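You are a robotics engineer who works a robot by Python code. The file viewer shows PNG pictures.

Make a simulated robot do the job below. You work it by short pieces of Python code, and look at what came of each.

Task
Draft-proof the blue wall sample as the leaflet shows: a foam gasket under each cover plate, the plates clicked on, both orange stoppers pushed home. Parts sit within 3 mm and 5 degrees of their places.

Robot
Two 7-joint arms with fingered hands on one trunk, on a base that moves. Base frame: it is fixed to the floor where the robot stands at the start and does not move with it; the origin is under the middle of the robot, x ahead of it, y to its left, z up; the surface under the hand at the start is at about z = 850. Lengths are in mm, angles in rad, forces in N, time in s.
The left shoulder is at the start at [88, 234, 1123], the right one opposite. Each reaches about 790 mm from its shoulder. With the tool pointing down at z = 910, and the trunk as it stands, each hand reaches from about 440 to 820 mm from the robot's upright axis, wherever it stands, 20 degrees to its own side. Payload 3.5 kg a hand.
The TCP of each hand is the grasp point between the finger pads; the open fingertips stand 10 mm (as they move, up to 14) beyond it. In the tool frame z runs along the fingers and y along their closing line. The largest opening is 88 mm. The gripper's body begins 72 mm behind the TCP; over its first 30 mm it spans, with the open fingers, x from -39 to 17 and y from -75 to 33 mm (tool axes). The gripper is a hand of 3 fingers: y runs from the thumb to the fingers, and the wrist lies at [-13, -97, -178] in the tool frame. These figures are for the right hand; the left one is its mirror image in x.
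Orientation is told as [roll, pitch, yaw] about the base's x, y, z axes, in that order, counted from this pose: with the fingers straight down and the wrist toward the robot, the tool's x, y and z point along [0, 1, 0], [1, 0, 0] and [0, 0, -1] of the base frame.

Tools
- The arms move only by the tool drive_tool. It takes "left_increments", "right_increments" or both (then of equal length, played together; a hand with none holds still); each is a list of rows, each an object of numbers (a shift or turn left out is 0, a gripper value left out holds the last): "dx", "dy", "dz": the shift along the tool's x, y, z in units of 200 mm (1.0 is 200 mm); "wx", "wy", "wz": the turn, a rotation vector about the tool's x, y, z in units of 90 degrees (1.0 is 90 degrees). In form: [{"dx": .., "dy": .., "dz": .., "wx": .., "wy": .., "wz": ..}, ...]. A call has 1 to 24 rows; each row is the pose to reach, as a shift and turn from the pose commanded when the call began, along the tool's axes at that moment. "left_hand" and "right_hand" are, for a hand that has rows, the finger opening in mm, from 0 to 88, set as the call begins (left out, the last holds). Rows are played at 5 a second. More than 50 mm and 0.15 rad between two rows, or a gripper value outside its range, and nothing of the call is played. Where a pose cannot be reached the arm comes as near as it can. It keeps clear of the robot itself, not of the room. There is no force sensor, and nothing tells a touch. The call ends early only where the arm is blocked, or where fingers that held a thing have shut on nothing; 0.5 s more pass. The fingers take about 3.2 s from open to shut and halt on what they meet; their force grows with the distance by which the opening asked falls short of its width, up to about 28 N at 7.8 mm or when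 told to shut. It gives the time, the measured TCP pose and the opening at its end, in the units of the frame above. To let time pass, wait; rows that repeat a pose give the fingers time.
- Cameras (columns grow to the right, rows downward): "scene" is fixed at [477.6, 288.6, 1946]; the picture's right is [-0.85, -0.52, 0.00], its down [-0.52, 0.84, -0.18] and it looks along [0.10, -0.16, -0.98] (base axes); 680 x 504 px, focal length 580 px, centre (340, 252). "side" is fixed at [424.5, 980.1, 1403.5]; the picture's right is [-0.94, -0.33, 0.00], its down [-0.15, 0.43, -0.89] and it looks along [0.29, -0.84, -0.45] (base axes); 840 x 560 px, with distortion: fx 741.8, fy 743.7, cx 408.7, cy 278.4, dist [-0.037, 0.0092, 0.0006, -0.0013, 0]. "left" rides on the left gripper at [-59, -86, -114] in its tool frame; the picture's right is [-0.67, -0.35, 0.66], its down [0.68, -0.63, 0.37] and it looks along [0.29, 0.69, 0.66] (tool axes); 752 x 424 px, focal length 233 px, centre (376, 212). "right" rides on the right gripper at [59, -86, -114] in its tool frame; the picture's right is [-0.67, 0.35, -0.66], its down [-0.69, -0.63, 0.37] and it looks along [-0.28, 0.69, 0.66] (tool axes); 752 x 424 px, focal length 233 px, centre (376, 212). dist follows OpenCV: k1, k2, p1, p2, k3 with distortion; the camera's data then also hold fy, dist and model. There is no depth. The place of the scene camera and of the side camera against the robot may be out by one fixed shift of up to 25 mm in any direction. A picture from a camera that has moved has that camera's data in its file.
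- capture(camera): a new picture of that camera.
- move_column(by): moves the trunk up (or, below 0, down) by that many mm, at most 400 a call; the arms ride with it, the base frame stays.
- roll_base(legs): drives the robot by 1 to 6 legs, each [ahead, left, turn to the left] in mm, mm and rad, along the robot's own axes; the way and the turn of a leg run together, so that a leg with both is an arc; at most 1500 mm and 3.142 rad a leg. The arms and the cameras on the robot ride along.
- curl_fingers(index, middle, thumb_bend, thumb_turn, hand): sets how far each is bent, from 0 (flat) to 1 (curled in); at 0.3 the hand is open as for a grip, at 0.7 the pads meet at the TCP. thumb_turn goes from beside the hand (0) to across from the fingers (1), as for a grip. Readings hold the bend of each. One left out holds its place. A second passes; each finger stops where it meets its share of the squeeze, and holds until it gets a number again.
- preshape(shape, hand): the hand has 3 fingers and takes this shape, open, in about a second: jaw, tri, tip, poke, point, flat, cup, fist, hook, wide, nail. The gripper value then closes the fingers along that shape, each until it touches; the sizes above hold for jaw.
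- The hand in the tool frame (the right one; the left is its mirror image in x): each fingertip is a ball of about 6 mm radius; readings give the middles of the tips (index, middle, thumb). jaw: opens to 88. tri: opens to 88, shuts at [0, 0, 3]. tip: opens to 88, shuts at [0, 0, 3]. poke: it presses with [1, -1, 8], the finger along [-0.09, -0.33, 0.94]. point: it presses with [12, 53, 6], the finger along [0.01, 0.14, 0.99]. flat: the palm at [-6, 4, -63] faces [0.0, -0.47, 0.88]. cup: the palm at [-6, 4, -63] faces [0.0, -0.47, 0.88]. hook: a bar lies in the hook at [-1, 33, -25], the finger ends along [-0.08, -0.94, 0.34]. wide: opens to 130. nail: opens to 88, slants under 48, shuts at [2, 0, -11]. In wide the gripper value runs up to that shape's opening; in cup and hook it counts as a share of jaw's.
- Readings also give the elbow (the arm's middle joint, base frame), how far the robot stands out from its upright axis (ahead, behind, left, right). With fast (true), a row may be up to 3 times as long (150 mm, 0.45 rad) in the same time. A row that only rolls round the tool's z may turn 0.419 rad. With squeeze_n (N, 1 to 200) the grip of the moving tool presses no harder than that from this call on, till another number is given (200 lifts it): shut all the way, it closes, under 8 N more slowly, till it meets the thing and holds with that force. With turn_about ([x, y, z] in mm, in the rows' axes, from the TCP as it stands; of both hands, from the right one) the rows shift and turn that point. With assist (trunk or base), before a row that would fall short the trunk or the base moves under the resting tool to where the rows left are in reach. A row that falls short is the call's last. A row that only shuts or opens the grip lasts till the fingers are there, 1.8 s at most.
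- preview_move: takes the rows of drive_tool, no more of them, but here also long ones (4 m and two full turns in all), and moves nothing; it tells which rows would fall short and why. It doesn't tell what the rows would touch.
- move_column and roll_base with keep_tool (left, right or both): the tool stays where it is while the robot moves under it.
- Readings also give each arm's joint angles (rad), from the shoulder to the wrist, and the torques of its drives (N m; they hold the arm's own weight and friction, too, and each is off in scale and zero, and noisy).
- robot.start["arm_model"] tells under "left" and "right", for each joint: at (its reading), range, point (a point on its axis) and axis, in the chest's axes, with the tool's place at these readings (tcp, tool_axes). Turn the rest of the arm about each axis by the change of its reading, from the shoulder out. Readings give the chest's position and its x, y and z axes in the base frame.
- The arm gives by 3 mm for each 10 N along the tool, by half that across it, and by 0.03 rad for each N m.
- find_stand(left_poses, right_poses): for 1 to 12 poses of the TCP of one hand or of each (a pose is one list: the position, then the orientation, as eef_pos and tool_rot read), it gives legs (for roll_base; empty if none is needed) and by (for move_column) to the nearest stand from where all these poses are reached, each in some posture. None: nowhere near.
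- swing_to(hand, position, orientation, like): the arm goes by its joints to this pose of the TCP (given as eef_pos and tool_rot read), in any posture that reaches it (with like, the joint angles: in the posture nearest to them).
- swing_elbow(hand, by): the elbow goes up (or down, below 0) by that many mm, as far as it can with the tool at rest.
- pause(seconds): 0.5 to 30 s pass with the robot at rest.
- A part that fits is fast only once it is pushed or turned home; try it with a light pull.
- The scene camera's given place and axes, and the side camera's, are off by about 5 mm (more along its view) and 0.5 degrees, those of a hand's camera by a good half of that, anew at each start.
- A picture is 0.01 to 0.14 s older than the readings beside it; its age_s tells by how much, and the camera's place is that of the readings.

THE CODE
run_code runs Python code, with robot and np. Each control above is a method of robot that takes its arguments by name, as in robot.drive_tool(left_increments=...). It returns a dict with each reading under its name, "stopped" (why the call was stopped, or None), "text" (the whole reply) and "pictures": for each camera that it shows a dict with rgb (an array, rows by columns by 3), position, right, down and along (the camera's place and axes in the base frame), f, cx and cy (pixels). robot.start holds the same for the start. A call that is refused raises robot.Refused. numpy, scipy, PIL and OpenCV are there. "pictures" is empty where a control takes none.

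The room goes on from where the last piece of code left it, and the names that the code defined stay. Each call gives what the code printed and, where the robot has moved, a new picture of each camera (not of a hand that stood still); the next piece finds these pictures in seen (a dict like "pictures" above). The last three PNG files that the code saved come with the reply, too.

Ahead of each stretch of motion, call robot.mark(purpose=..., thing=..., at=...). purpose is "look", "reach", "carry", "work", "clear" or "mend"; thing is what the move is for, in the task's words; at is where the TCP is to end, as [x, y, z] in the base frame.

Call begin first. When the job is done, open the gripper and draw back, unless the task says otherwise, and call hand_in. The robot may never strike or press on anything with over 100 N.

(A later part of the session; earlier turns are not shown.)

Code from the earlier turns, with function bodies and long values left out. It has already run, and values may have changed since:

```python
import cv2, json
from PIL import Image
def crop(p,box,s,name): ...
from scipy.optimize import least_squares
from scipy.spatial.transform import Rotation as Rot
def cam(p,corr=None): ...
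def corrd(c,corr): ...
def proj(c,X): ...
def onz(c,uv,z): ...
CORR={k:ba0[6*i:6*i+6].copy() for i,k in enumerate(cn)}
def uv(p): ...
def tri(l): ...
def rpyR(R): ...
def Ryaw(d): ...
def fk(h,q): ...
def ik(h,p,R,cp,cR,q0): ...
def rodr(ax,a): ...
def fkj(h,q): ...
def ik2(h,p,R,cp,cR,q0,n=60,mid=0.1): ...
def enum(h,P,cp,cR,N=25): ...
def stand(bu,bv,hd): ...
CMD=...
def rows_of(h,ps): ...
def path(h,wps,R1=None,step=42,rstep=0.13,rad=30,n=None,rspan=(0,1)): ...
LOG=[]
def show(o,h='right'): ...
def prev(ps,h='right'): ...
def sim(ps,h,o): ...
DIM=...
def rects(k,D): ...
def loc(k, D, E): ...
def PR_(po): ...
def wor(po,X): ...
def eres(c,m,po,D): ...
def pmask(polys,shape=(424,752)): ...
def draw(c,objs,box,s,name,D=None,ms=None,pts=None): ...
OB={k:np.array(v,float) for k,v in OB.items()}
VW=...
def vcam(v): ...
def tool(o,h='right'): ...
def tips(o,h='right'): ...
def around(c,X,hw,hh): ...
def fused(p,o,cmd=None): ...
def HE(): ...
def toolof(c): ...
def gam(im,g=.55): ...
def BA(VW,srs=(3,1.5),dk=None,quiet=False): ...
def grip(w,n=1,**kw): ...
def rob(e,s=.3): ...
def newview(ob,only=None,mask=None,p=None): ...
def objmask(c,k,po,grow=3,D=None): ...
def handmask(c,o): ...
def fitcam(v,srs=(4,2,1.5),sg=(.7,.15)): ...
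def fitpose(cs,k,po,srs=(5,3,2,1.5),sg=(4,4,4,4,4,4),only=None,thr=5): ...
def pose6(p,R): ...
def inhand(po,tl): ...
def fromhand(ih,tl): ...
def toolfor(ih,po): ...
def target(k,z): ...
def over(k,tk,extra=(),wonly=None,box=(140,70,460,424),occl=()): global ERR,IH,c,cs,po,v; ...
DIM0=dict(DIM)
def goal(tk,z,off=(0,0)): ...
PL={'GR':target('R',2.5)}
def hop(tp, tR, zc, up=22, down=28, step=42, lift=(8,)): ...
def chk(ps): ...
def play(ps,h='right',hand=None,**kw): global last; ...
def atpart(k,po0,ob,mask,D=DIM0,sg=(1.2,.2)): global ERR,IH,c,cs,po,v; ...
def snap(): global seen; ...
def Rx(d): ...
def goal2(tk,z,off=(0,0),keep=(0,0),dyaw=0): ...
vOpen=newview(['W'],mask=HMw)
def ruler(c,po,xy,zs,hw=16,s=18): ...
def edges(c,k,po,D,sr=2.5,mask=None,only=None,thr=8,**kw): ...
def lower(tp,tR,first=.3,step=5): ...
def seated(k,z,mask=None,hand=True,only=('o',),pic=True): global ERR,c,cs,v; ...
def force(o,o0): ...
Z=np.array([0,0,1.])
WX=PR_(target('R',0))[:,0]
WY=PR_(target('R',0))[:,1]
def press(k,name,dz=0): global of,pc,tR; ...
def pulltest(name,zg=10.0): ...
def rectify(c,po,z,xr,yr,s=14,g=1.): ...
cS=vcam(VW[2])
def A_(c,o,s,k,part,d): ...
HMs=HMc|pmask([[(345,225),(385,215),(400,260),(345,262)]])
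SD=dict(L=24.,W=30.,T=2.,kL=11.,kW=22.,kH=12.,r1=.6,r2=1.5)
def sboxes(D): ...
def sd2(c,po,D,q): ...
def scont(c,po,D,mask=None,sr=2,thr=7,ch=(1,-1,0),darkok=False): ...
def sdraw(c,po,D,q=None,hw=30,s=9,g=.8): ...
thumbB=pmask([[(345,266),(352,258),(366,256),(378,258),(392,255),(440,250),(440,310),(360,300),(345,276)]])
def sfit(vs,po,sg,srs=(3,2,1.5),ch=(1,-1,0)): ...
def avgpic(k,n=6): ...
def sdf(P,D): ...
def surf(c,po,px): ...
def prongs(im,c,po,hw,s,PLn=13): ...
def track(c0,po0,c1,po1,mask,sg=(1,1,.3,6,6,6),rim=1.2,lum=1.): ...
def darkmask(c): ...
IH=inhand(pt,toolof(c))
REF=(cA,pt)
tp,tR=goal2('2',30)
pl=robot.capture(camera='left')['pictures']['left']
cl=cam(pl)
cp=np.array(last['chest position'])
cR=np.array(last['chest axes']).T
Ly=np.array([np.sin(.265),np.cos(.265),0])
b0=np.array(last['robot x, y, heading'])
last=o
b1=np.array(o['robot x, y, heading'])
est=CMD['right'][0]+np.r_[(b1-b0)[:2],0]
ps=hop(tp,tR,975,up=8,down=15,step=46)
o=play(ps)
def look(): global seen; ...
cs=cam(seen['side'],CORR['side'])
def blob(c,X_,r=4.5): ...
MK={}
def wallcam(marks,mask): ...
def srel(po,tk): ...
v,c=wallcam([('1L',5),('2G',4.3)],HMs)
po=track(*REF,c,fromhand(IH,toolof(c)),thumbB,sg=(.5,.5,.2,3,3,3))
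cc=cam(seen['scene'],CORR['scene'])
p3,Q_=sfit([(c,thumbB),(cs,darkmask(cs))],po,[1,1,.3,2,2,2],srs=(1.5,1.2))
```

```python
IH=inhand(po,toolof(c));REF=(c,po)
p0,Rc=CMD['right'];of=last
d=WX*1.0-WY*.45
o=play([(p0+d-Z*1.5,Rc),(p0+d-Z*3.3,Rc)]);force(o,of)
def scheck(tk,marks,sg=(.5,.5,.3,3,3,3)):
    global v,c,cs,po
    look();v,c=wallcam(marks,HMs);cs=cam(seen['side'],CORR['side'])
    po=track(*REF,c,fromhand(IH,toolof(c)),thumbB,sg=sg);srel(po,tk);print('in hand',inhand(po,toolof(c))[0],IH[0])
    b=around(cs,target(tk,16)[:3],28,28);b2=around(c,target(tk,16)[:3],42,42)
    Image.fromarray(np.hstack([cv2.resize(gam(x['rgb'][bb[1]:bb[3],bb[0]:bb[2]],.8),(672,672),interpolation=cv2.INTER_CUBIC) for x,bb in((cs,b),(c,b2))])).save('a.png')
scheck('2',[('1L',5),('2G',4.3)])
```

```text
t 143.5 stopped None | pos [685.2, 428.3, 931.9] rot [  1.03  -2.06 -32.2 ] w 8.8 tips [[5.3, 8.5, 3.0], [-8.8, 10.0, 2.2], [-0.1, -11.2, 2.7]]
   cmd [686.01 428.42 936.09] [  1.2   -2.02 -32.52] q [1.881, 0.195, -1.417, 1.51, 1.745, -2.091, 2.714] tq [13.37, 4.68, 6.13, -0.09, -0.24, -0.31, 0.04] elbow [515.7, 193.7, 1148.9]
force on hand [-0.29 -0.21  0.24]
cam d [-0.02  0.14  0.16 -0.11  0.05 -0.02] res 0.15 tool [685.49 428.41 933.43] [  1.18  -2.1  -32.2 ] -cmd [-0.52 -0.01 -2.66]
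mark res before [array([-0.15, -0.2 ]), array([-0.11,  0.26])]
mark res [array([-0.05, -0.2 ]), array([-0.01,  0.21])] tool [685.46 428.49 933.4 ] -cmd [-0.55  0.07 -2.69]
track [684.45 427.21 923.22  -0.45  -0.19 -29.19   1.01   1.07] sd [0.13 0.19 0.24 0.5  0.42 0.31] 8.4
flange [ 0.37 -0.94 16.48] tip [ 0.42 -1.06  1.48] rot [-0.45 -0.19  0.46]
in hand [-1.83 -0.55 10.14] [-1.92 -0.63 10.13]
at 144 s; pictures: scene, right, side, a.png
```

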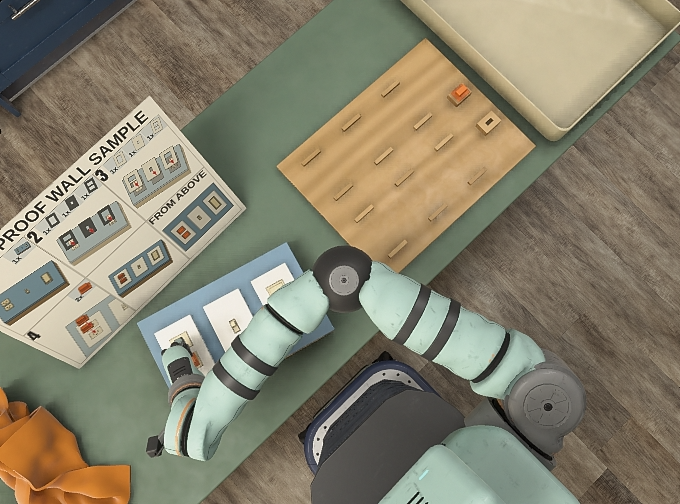

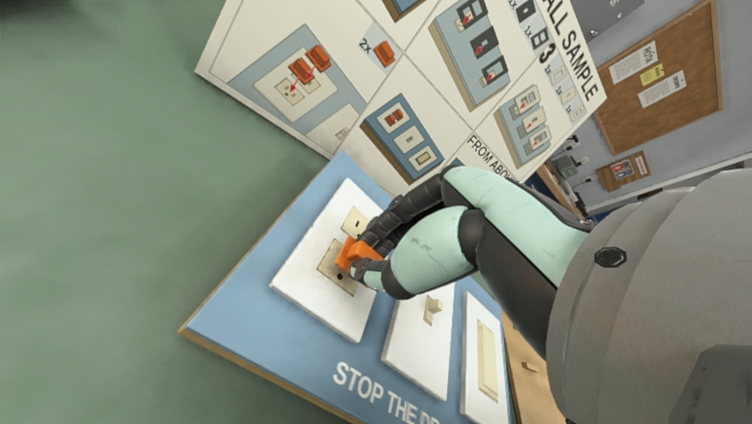

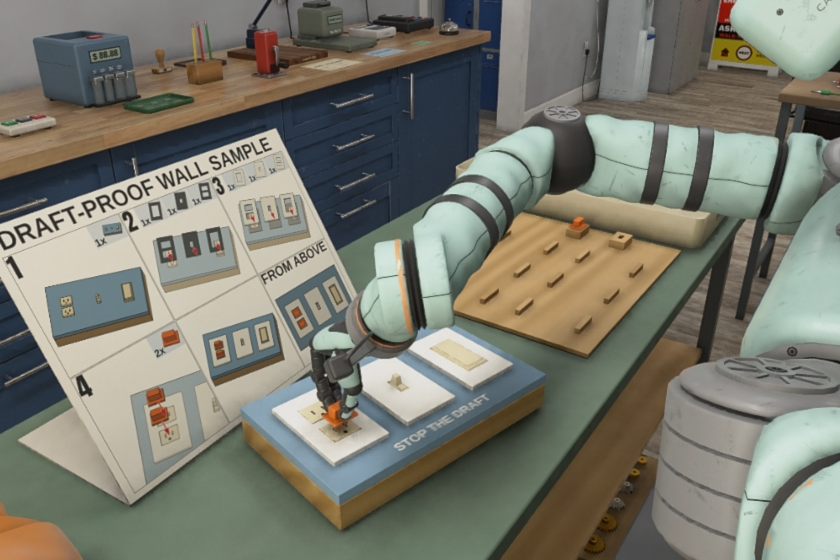

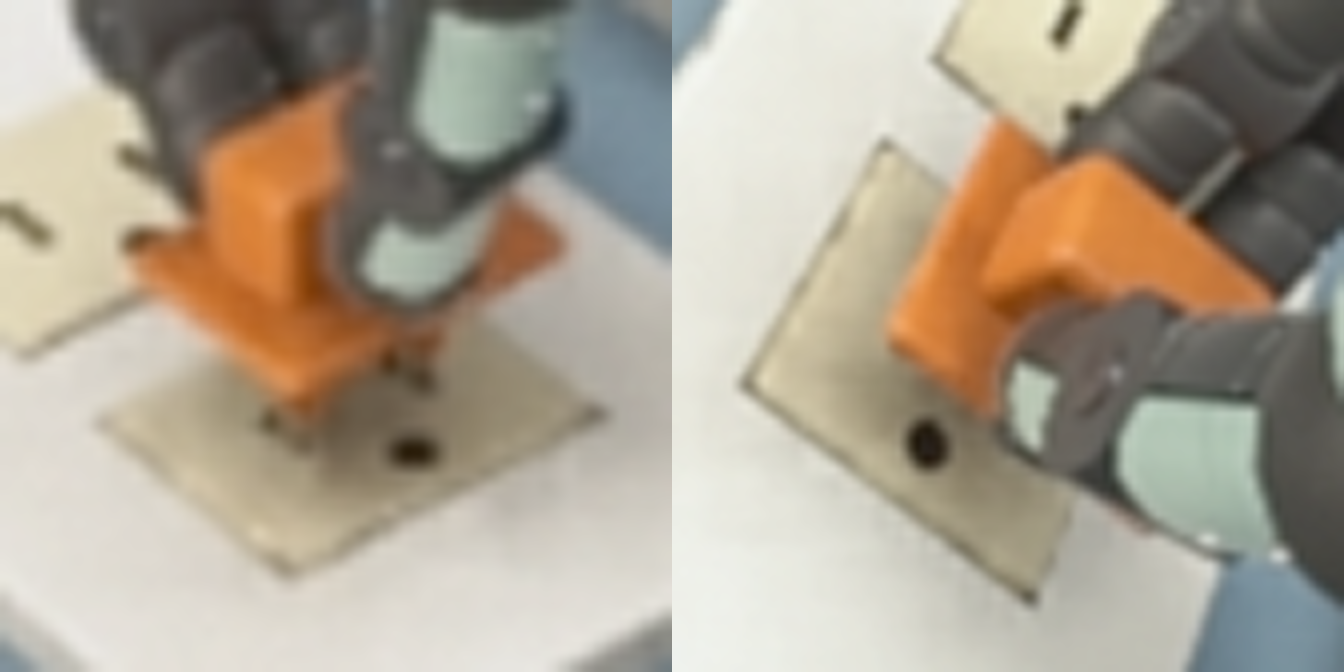

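```python
p0,Rc=CMD['right'];d=-WX*.15+WY*.8
o=play([(p0+d-Z*.7,Rc)]);force(o,of)
scheck('2',[('1L',5)])
```

```text
t 144.0 stopped None | pos [684.2, 429.1, 932.5] rot [  1.03  -2.06 -32.2 ] w 8.9 tips [[5.3, 8.5, 3.0], [-8.8, 10.0, 2.2], [-0.1, -11.2, 2.7]]
   cmd [686.27 429.19 935.39] [  1.2   -2.02 -32.52] q [1.881, 0.19, -1.419, 1.506, 1.745, -2.089, 2.714] tq [12.96, 4.23, 6.15, -0.3, -0.25, -0.32, 0.03] elbow [515.1, 193.0, 1147.4]
force on hand [-0.62 -0.32  0.77]
cam d [-0.45 -0.02  0.47 -0.14  0.08 -0.  ] res 0.14 tool [685.55 429.52 932.89] [  1.18  -2.09 -32.17] -cmd [-0.72  0.33 -2.5 ]
mark res before [array([-0.19,  0.11])]
mark res [array([-0.05,  0.02])] tool [685.57 429.53 932.69] -cmd [-0.7   0.34 -2.7 ]
track [684.59 428.26 922.53  -0.38  -0.35 -29.22   1.01   1.08] sd [0.16 0.19 0.24 0.55 0.66 0.36] 15.8
flange [-0.03  0.04 15.79] tip [ 0.07 -0.05  0.79] rot [-0.38 -0.35  0.43]
in hand [-1.8  -0.52 10.12] [-1.92 -0.63 10.13]
at 144 s; pictures: scene, side, a.png
```

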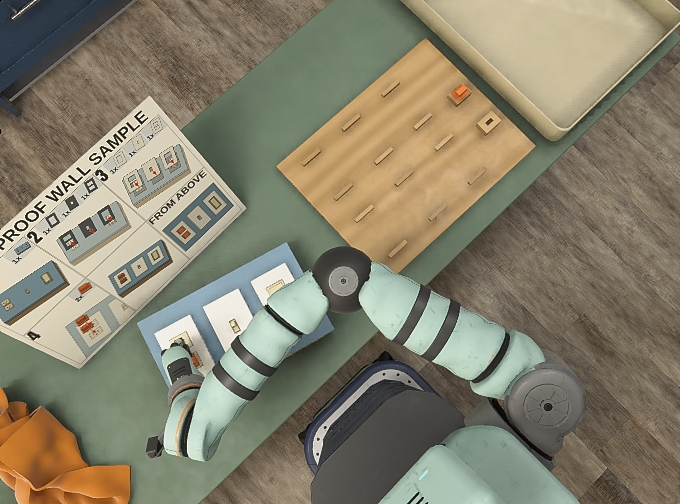

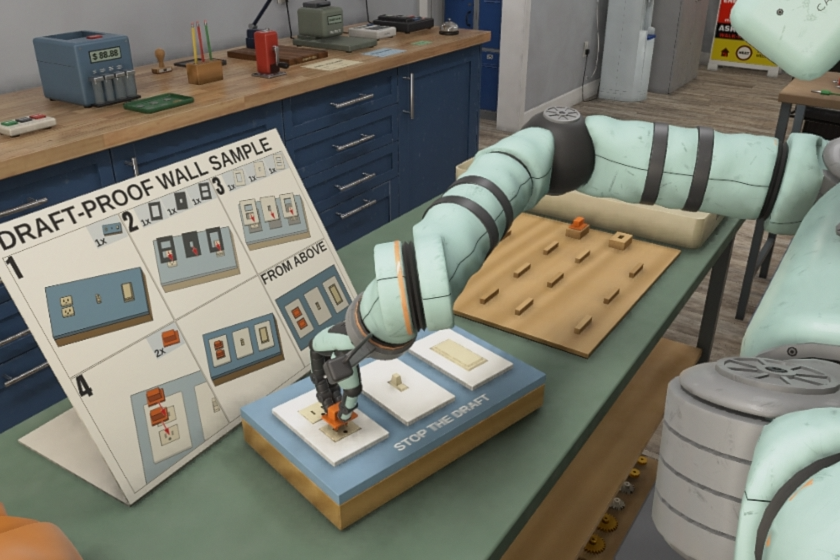

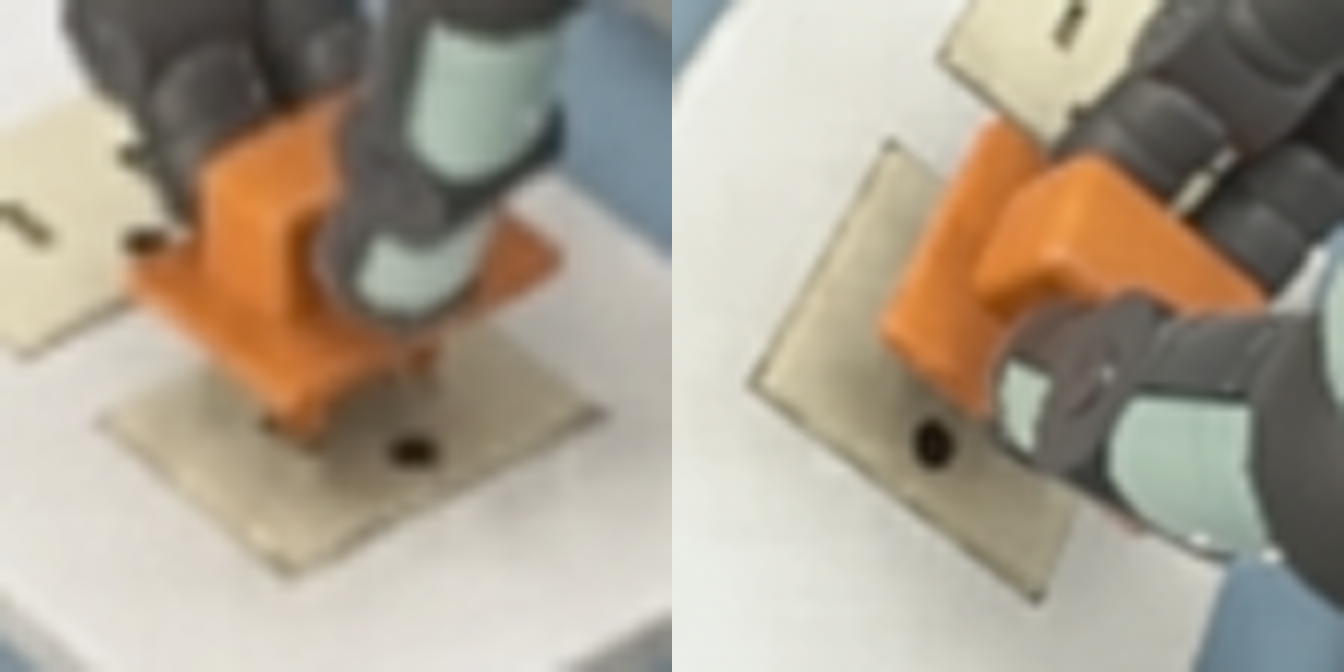

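```python
robot.mark(purpose='work',thing='first orange stopper',at=target('2',21.3)[:3].tolist())
p0,Rc=CMD['right']
o=play([(p0-Z*z,Rc) for z in (1.2,2.6,4)]);force(o,of)
scheck('2',[('1L',5)])
```

```text
t 144.9 stopped None | pos [685.9, 428.7, 927.4] rot [  1.03  -2.06 -32.2 ] w 10.0 tips [[5.1, 9.0, 4.3], [-9.0, 11.2, 2.8], [0.2, -11.0, 2.1]]
   cmd [686.27 429.19 931.39] [  1.2   -2.02 -32.52] q [1.873, 0.187, -1.422, 1.501, 1.733, -2.082, 2.71] tq [13.15, 3.65, 6.13, -0.47, -0.27, -0.2, 0.0] elbow [517.4, 195.5, 1147.5]
force on hand [-0.93 -1.07  1.12]
cam d [-0.41 -0.09  0.05 -0.13  0.07  0.06] res 0.12 tool [686.22 429.52 928.53] [  1.15  -2.11 -32.15] -cmd [-0.05  0.33 -2.86]
mark res before [array([-0.11, -0.03])]
mark res [array([-0.04, -0.03])] tool [686.25 429.53 928.47] -cmd [-0.02  0.34 -2.92]
track [685.42 428.28 918.4   -1.75   0.5  -30.84   1.02   1.03] sd [0.14 0.19 0.25 0.52 0.43 0.32] 18.0
flange [ 0.69  0.47 11.66] tip [ 0.55  0.01 -3.33] rot [-1.75  0.5  -1.19]
in hand [-1.71 -0.4  10.03] [-1.92 -0.63 10.13]
at 145 s; pictures: scene, right, side, a.png
```

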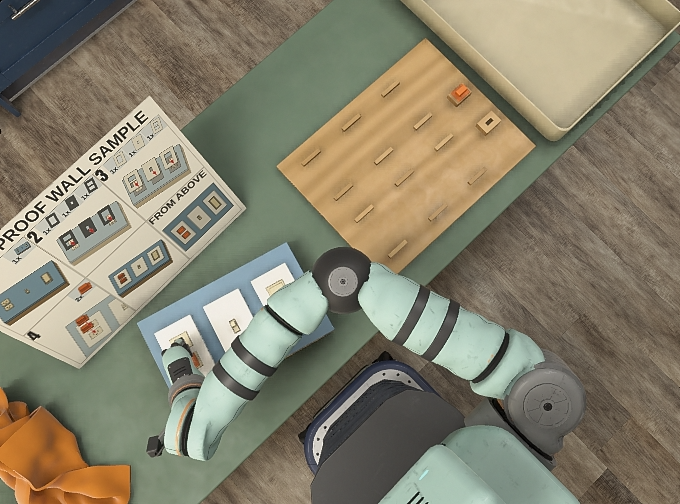

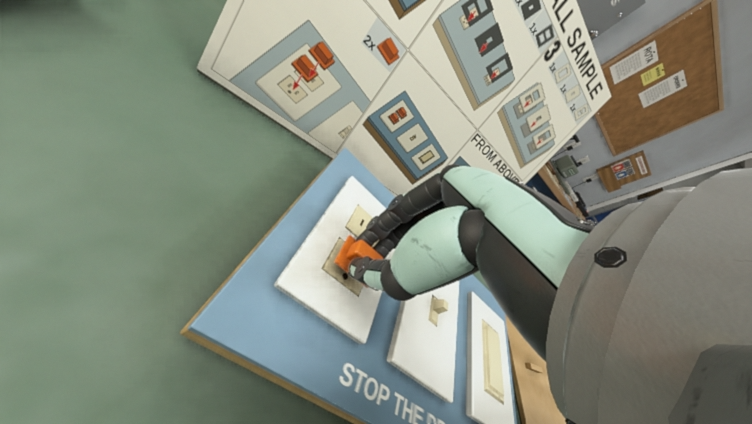

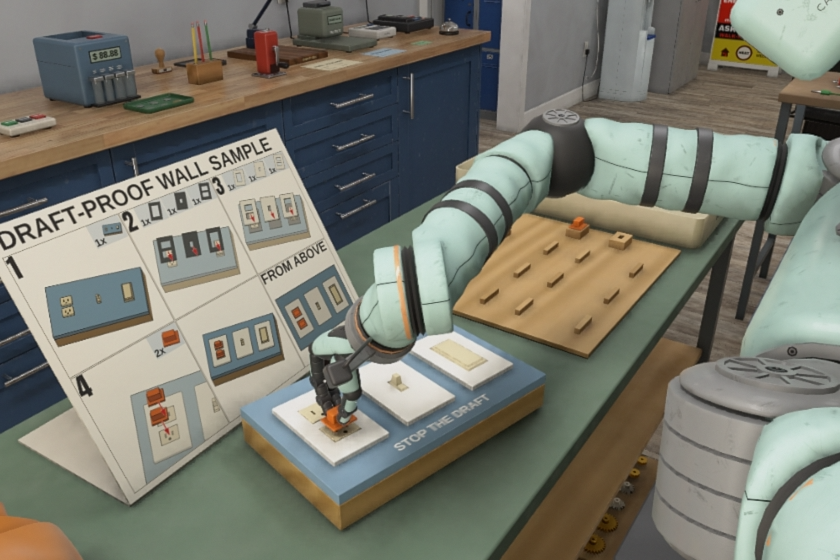

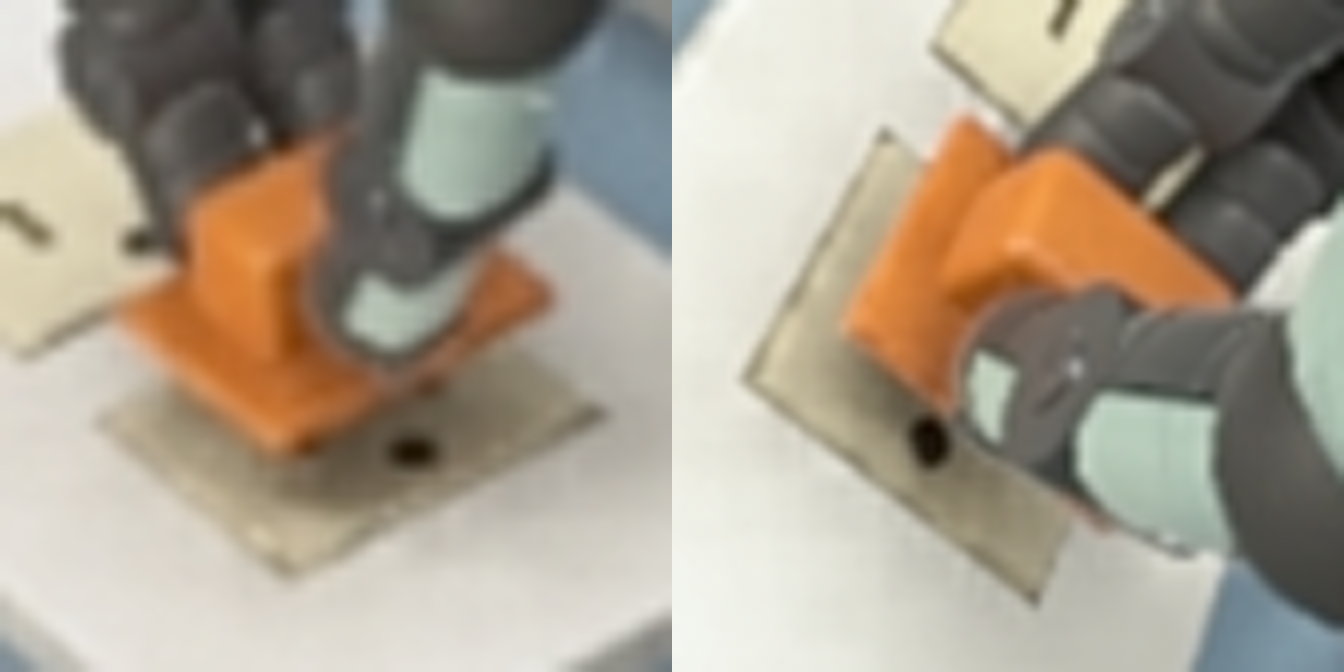

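```python
p0,Rc=CMD['right'];p0=p0-WX*.4-WY*.3
o=play([(p0-Z*z,Rc) for z in (2,4,6,8,10,12,14,16)]);force(o,of)
scheck('2',[('1L',5)],sg=(.7,.7,1,3,3,3))
```

```text
t 147.0 stopped None | pos [684.5, 429.7, 919.8] rot [  1.38  -2.35 -32.26] w 9.8 tips [[5.1, 9.0, 4.3], [-9.0, 11.2, 2.8], [0.2, -11.0, 2.1]]
   cmd [685.78 429.13 915.39] [  1.2   -2.02 -32.52] q [1.854, 0.178, -1.435, 1.496, 1.7, -2.065, 2.709] tq [5.93, 0.6, 1.51, 0.35, 1.47, 1.28, -0.18] elbow [518.4, 193.7, 1141.4]
force on hand [-1.34 -2.27 19.13]
cam d [ 0.5  -0.89 -0.87 -0.12 -0.07  0.1 ] res 0.14 tool [685.45 429.68 920.09] [  1.26  -2.31 -32.19] -cmd [-0.32  0.55  4.7 ]
mark res before [array([-1.96, -0.78])]
mark res [array([-0.11, -0.04])] tool [686.22 430.74 919.23] -cmd [0.44 1.62 3.84]
track [685.63 429.07 909.13  -0.8    0.37 -29.71   1.01   0.97] sd [0.23 0.33 0.43 0.57 0.45 0.39] 23.5
flange [0.48 1.26 2.4 ] tip [  0.39   1.05 -12.6 ] rot [-0.8   0.37 -0.06]
in hand [-1.94 -0.01 10.06] [-1.92 -0.63 10.13]
at 147 s; pictures: scene, right, side, a.png
```

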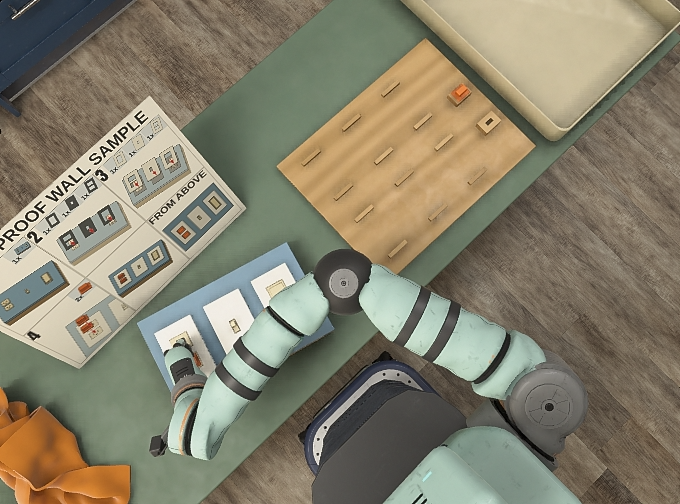

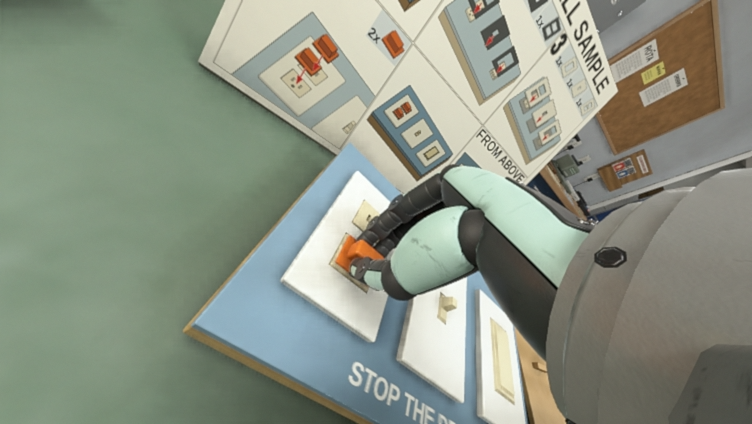

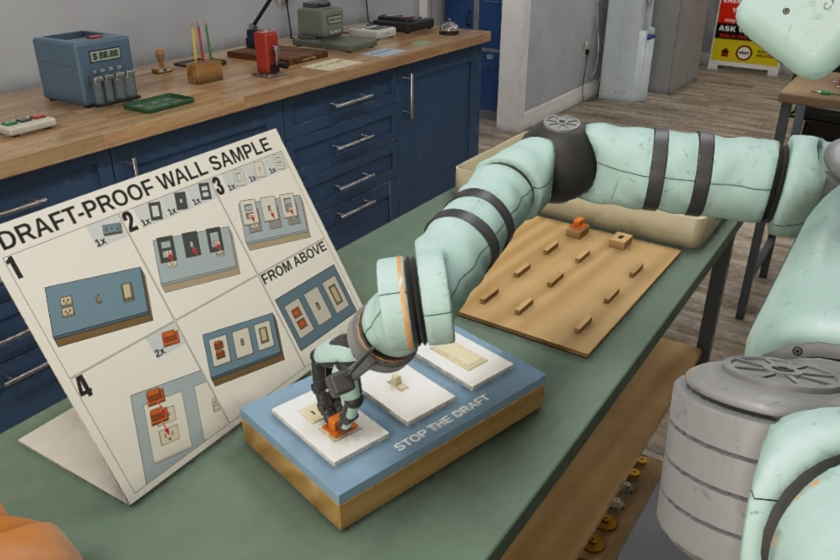

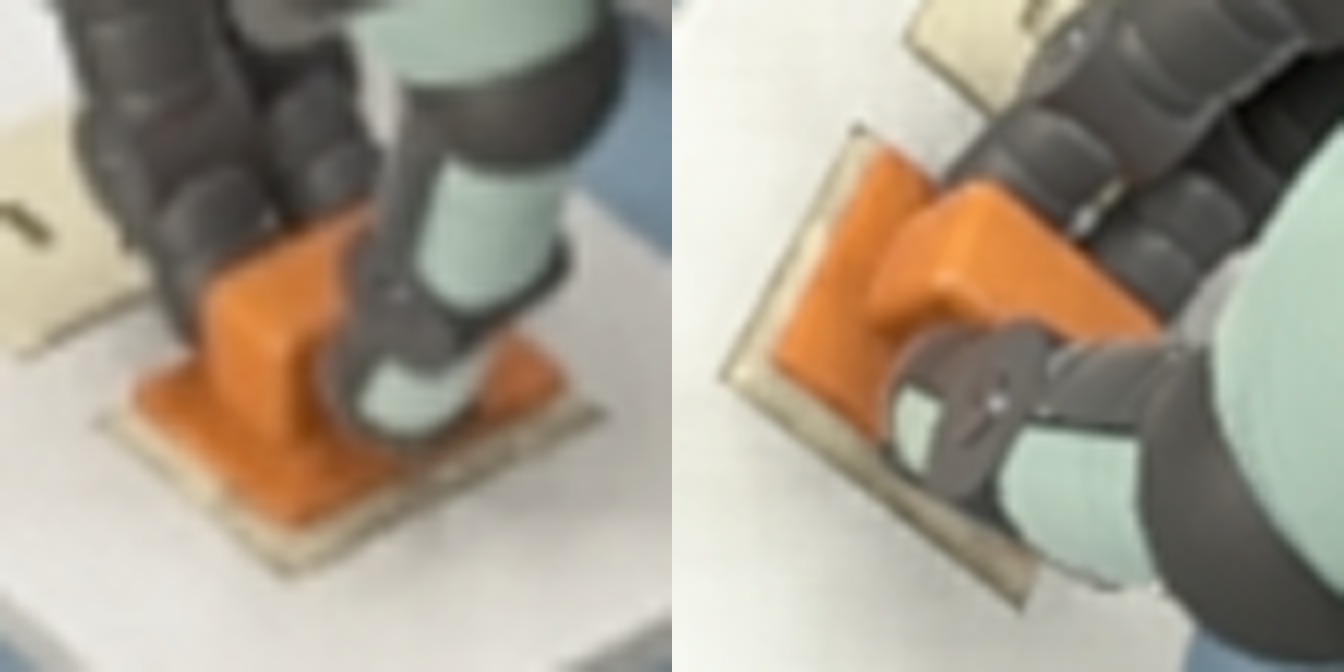

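```python
def sside(tk):
    cs=cam(seen['side'],CORR['side']);T=target(tk,11.5)
    p3,Q_=sfit([(cs,darkmask(cs))],T,[.15,.15,3,.3,.3,1],srs=(2,1.5));srel(p3,tk);return p3
sside('2');s19=dict(seen)
p0,Rc=CMD['right']
o=play([(p0-Z*z,Rc) for z in (2,4,6)]);force(o,of)
scheck('2',[],sg=(.7,.7,1,3,3,3));sside('2')
```

```text
S [684.59 428.21 909.63  -0.03   0.03 -29.53] sd [0.12 0.14 0.2  0.29 0.29 0.72] [(35, 0.09)]
flange [0.  0.  2.9] tip [ -0.01  -0.01 -12.1 ] rot [-0.03  0.03  0.12]
t 147.8 stopped None | pos [684.8, 429.5, 919.6] rot [  1.6   -2.52 -32.2 ] w 10.8 tips [[4.0, 8.7, 3.3], [-9.1, 10.4, 3.2], [-0.2, -9.8, 1.2]]
   cmd [685.78 429.13 909.39] [  1.2   -2.02 -32.52] q [1.85, 0.178, -1.435, 1.494, 1.691, -2.061, 2.705] tq [0.82, -1.73, -1.96, 1.13, 2.66, 2.21, -0.3] elbow [516.8, 193.6, 1138.8]
force on hand [-1.64 -2.79 31.6 ]
cam d [ 1.5  -1.39 -1.87 -0.17 -0.14  0.06] res 0.16 tool [685.73 429.48 919.47] [  1.37  -2.55 -32.19] -cmd [-0.04  0.36 10.09]
mark res before []
mark res [] tool [685.81 429.39 918.63] -cmd [0.03 0.26 9.24]
track [685.05 427.79 908.58  -0.85   0.26 -30.     1.01   1.  ] sd [0.23 0.32 0.43 0.58 0.46 0.39] 21.4
flange [ 0.61 -0.13  1.84] tip [  0.54  -0.36 -13.16] rot [-0.85  0.26 -0.36]
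in hand [-1.99 -0.23 10.01] [-1.92 -0.63 10.13]
S [684.6  428.22 909.62  -0.02   0.05 -29.38] sd [0.12 0.14 0.2  0.29 0.29 0.72] [(31, 0.07)]
flange [0.   0.01 2.89] tip [ -0.01   0.   -12.11] rot [-0.02  0.05  0.27]
at 148 s; pictures: scene, side, a.png
```

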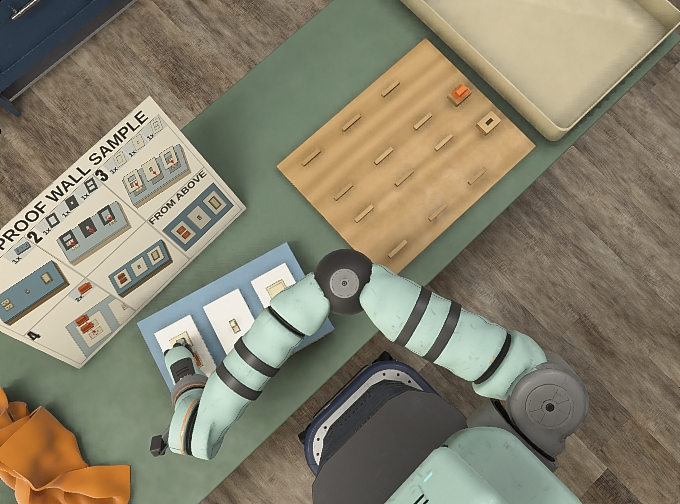

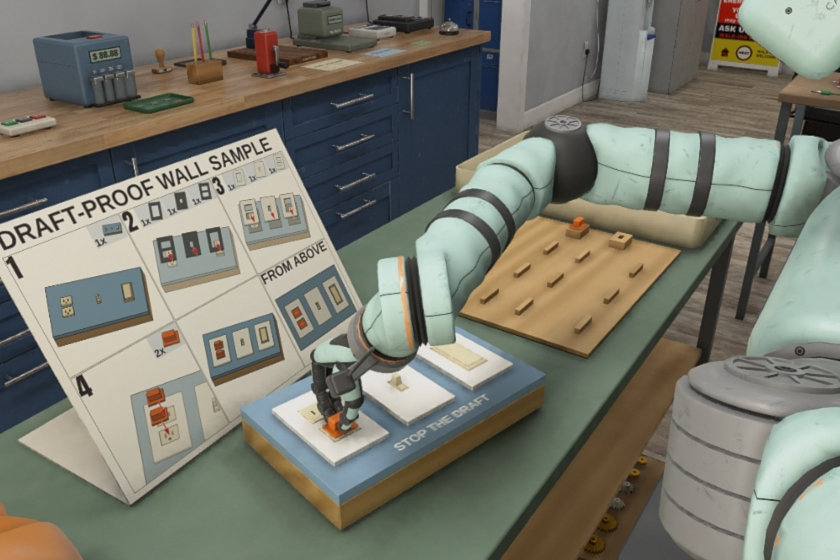

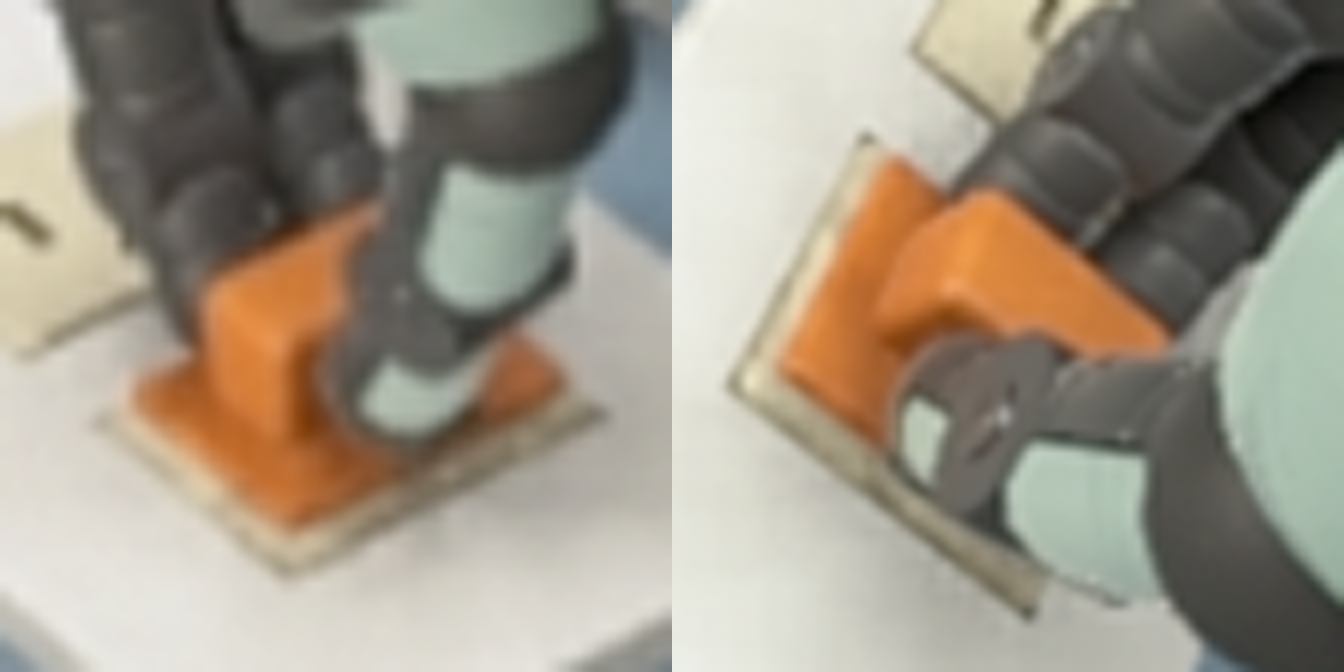

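```python
import inspect
p0,R0=CMD['right'];p0=p0.copy()
tp=np.r_[p0[:2],924.5]
robot.mark(purpose='work',thing='orange stopper',at=[float(x) for x in tp])
o=play([(np.r_[p0[:2],z],R0) for z in (914,919,922.5,924.5)])
print(type(o)); o=last
print(o['text'][:900])
force(o,of);look();sside('2')
cs=cam(seen['side'],CORR['side'])
crop(seen['side'],around(cs,target('2',16)[:3],50,40),9,'b.png')
```

```text
t 148.8 stopped None | pos [684.9, 429.4, 920.0] rot [  1.09  -2.12 -32.09] w 10.6 tips [[4.0, 8.7, 3.3], [-9.1, 10.4, 3.2], [0.4, -11.6, 0.9]]
   cmd [685.78 429.13 924.5 ] [0. 0. 0.] q [1.864, 0.182, -1.436, 1.504, 1.717, -2.07, 2.716] tq [14.92, 3.18, 7.03, 0.44, -0.25, -0.35, 0.08] elbow [519.5, 193.3, 1140.6]
<class 'dict'>
t: 148.8
left_eef_pos: [536.9, 991.8, 802.0]
left_tool_rot: [-0.003, 0.003, 0.521]
left_gripper_width: 87.5
left_shape: jaw
left_bend: [0.3, 0.3, 0.3, 0.97]
left_fingertips: [[-5.6, 48.6, 1.3], [8.5, 49.8, 2.9], [0.6, -50.2, 1.0]]
left_joint angles: [1.627, 2.506, -2.442, 2.007, 0.515, -0.36, 1.606]
left_joint torques: [-2.49, 0.97, 4.54, -0.1, -0.12, 0.11, 0.08]
left_elbow: [256.6, 918.8, 1200.1]
right_eef_pos: [684.9, 429.4, 920.0]
right_tool_rot: [0.019, -0.037, -0.56]
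right_gripper_width: 10.6
right_shape: jaw
right_bend: [0.67, 0.67, 0.64, 1.0]
right_fingertips: [[4.0, 8.7, 3.3], [-9.1, 10.4, 3.2], [0.4, -11.6, 0.9]]
right_joint angles: [1.864, 0.182, -1.436, 1.504, 1.717, -2.07, 2.716]
right_joint torques: [14.92, 3.18, 7.03, 0.44, -0.25, -0.35, 0.08]
right_elbow: [519.5, 193.3, 1140.6]
right joints allow a turn about the tool's z of: [0.349, -3.142]
trunk travel left (down, up): [
force on hand [ 1.61 -1.41 -3.22]
S [684.58 428.21 909.67  -0.04   0.01 -29.22] sd [0.12 0.14 0.2  0.29 0.29 0.72] [(31, 0.05)]
flange [-0.01 -0.01  2.94] tip [ -0.01  -0.02 -12.06] rot [-0.04  0.01  0.43]
at 149 s; pictures: scene, side, b.png
```

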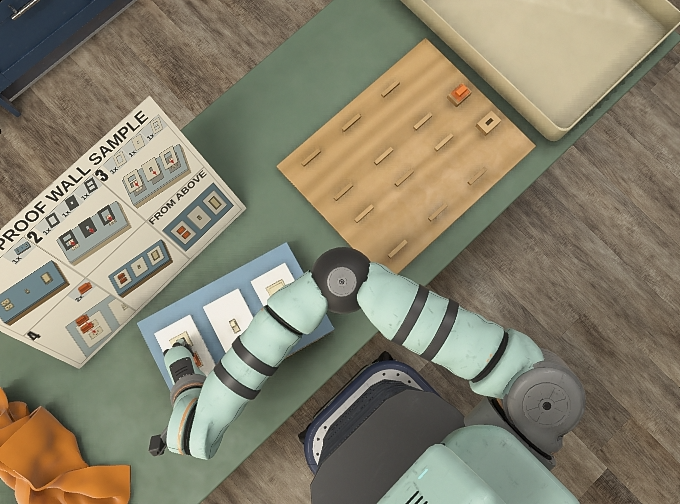

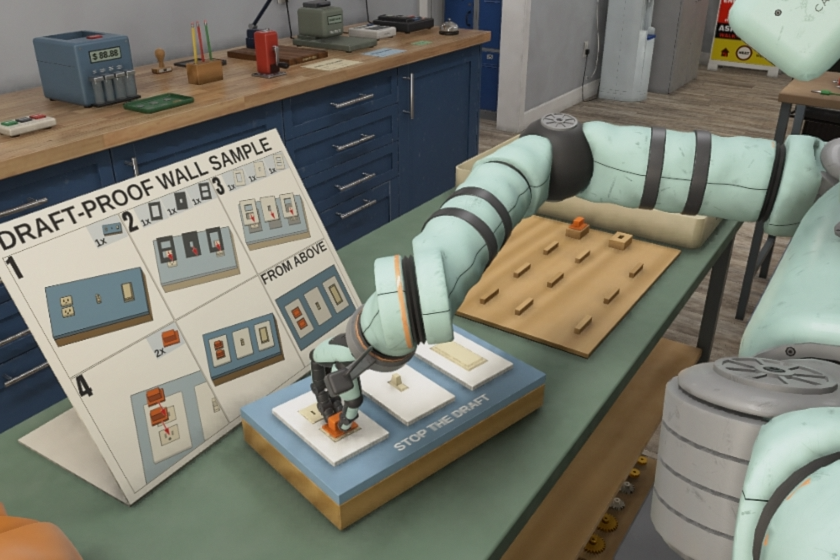

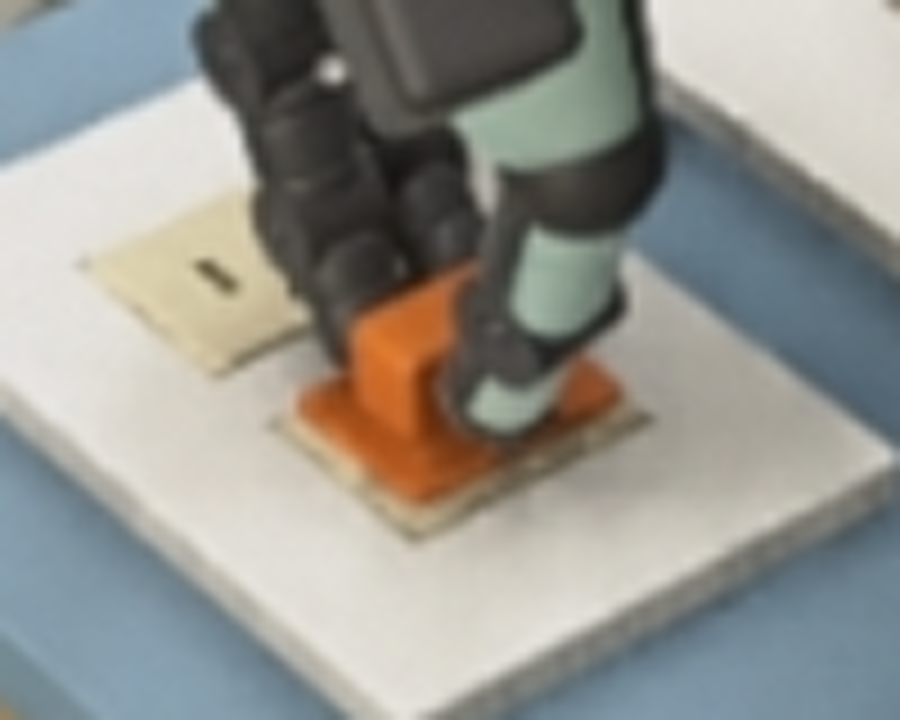

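```python
tR=Ryaw(-16.3); tp=OB['S1'][:3]+Z*9.5+tR[:,0]*1.5
print(tp)
for zc,up,dn,st in[(975,22,30,46),(970,22,28,48),(965,20,25,49)]:
    try:
        ps=hop(tp,tR,zc,up=up,down=dn,step=st);print(zc,len(ps));break
    except Exception as e:print(e)
for p,R in ps:print(p,np.degrees(rpyR(R)))
chk(ps)
```

```text
[ 532.71 -266.17  885.99]
975 23
[685.78 429.13 932.44] [0. 0. 0.]
[685.69 428.73 949.3 ] [0. 0. 0.]
[682.16 412.68 967.43] [-0.    0.   -0.86]
[674.87 379.58 974.28] [ 0.    0.   -1.72]
[665.48 336.92 975.  ] [ 0.    0.   -2.57]
[655.66 292.31 975.  ] [ 0.    0.   -3.43]
[645.84 247.69 975.  ] [ 0.    0.   -4.29]
[636.01 203.08 975.  ] [ 0.    0.   -5.15]
[626.19 158.47 975.  ] [ 0.    0.   -6.01]
[616.37 113.85 975.  ] [ 0.    0.   -6.86]
[606.55  69.24 975.  ] [ 0.    0.   -7.72]
[596.73  24.63 975.  ] [ 0.    0.   -8.58]
[586.91 -19.99 975.  ] [ 0.    0.   -9.44]
[577.08 -64.6  975.  ] [  0.     0.   -10.29]
[ 567.26 -109.21  975.  ] [  0.     0.   -11.15]
[ 557.44 -153.83  975.  ] [  0.     0.   -12.01]
[ 547.62 -198.44  974.97] [  0.     0.   -12.87]
[ 539.26 -236.4   968.11] [  0.     0.   -13.73]
[ 534.16 -259.58  946.52] [  0.     0.   -14.58]
[ 532.8  -265.78  921.73] [  0.     0.   -15.44]
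[ 532.71 -266.17  902.88] [  0.    0.  -16.3]
[ 532.71 -266.17  890.96] [  0.    0.  -16.3]
[ 532.71 -266.17  885.99] [  0.    0.  -16.3]
23 every row is in reach
at 149 s; pictures: scene, side
```

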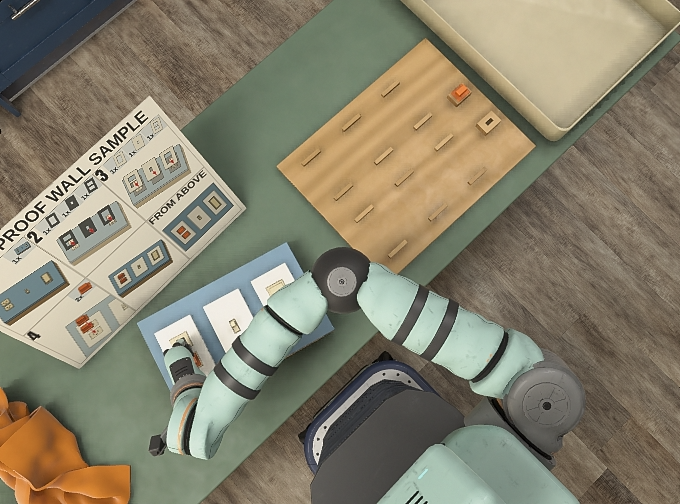

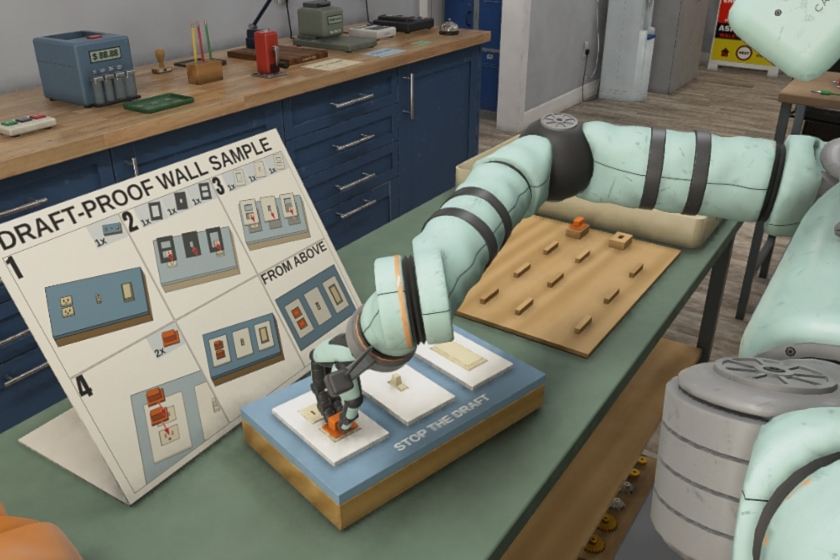

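```python
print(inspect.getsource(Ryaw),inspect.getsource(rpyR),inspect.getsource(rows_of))
R0=np.array([[0,1,0],[1,0,0],[0,0,-1.]])
print(np.degrees(rpyR(CMD['right'][1])))
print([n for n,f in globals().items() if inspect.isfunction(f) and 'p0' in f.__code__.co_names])
tR=Ryaw(-16.3); tp=OB['S1'][:3]+Z*9.5+tR[:,0]*1.5
ps=hop(tp,tR,975,up=22,down=30,step=46)
for p,R in ps:print(p,np.degrees(rpyR(R)))
chk(ps)
```

```text
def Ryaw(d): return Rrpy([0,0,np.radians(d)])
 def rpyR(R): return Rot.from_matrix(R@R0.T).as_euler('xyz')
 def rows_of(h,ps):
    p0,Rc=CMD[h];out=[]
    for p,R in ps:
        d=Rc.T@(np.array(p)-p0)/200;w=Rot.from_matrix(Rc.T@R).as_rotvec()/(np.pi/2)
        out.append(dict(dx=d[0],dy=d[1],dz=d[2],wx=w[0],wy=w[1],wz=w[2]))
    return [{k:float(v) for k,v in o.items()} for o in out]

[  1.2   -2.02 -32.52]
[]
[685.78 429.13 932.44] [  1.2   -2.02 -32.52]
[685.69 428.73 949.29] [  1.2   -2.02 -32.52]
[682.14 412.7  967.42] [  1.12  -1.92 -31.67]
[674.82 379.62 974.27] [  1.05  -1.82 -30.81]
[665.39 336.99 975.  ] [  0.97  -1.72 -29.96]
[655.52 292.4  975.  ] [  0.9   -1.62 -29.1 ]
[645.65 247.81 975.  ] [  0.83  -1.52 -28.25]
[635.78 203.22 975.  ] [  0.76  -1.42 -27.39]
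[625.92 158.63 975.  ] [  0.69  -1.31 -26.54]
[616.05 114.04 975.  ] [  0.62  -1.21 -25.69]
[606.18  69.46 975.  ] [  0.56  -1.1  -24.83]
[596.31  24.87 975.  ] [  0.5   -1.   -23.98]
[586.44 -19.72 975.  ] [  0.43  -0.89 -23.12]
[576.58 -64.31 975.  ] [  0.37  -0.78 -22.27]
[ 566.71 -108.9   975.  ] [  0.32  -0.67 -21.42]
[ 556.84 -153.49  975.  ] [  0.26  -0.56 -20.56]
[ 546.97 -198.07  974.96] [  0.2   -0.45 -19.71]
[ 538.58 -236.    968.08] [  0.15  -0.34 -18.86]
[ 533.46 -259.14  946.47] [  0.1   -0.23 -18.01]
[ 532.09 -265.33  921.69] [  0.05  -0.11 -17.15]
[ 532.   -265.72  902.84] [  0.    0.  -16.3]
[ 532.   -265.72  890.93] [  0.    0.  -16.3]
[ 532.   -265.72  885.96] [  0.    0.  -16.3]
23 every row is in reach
at 149 s; pictures: scene, side
```

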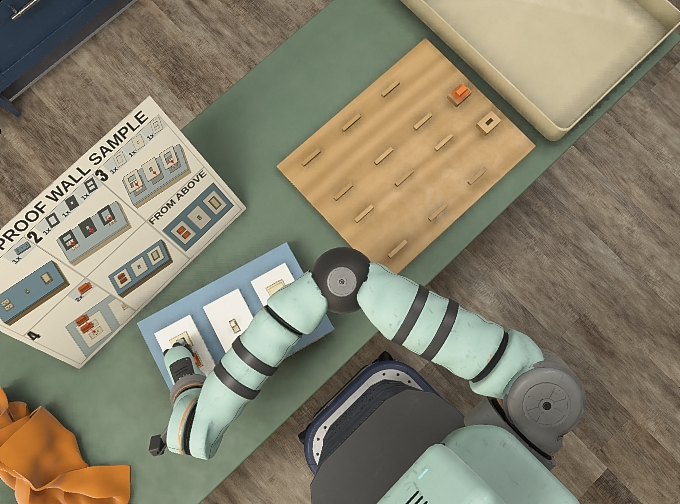

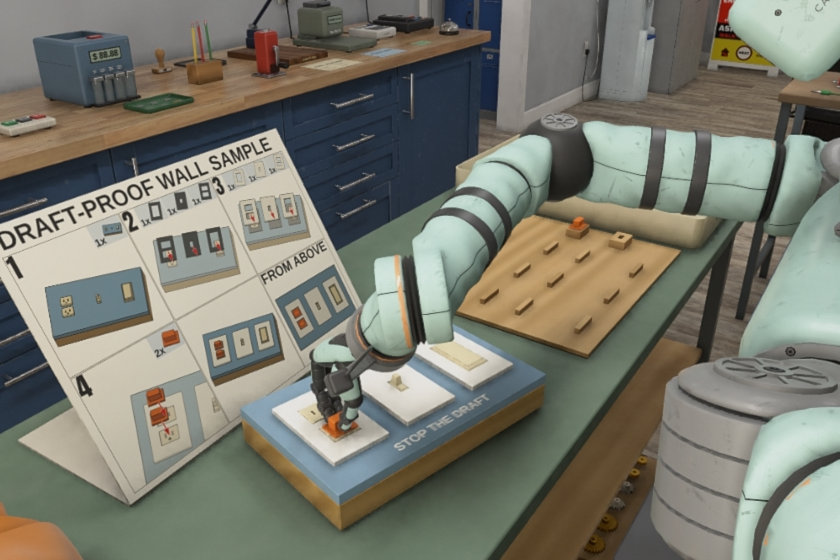

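```python
tp=OB['S1'][:3]+Z*10+tR[:,0]*1.5
ps=hop(tp,tR,975,up=22,down=30,step=46)
robot.mark(purpose='clear',thing='orange stopper',at=[float(x) for x in CMD['right'][0]])
grip(26,squeeze_n=200)
assert last['right_gripper_width']>20
snap();sside('2')
robot.mark(purpose='reach',thing='second orange stopper',at=[float(x) for x in tp])
play(ps)
look();v=newview(['B'],mask=HMs);c=fitcam(v,sg=(1.5,.2))
po,Q_=sfit([(c,thumbB)],OB['S1'],[1,1,.1,.5,.5,1]);print('in hand',inhand(po,toolof(c))[0])
Image.fromarray(sdraw(c,po,SD,Q_[0],hw=45,s=8)).save('a.png')
cs=cam(seen['side'],CORR['side']);sside('2')
crop(seen['side'],around(cs,target('D',12)[:3],65,45),8,'b.png')
```

```text
t 150.3 stopped None | pos [685.2, 430.8, 920.2] rot [  1.09  -2.12 -32.09] w 24.9 tips [[4.1, 19.2, 4.5], [-9.1, 19.2, 3.2], [0.9, -19.4, 2.3]]
   cmd [685.78 429.13 924.5 ] [  1.2   -2.02 -32.52] q [1.866, 0.182, -1.436, 1.504, 1.719, -2.07, 2.716] tq [13.06, 4.09, 6.0, -0.32, -0.24, -0.3, 0.02] elbow [516.1, 193.4, 1139.2]
S [684.64 428.24 909.9   -0.     0.04 -29.82] sd [0.13 0.14 0.21 0.3  0.29 0.81] [(28, 0.14)]
flange [0.03 0.05 3.17] tip [  0.02   0.05 -11.83] rot [-0.    0.04 -0.17]
t 156.0 stopped None | pos [533.9, -265.1, 888.9] rot [ -0.57   0.   -16.44] w 26.2 tips [[4.5, 19.5, 3.5], [-9.1, 19.2, 3.2], [0.9, -19.4, 2.3]]
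   cmd [ 532.   -265.72  886.46] [  0.    0.  -16.3] q [0.881, 1.744, -1.077, 1.388, 2.14, -0.665, -0.021] tq [7.1, 11.19, 5.94, -1.18, 0.2, 0.28, 0.0] elbow [198.0, -118.7, 1158.4]
cam d [-0.43 -0.08  0.07 -0.01 -0.    0.04] res 0.0 tool [ 533.11 -265.13  887.51] [ -0.37  -0.05 -16.35] -cmd [1.1  0.59 1.05]
S [ 531.71 -267.03  876.45    0.05    0.17  -16.18] sd [0.12 0.11 0.1  0.47 0.43 0.54] [(59, 0.1)]
in hand [-2.15 -0.81 11.08]
S [684.64 428.23 909.77   0.02   0.08 -29.46] sd [0.11 0.14 0.16 0.28 0.29 0.7 ] [(59, 0.1)]
flange [0.04 0.04 3.04] tip [  0.02   0.04 -11.96] rot [0.02 0.08 0.19]
at 156 s; pictures: scene, right, side, a.png, b.png
```

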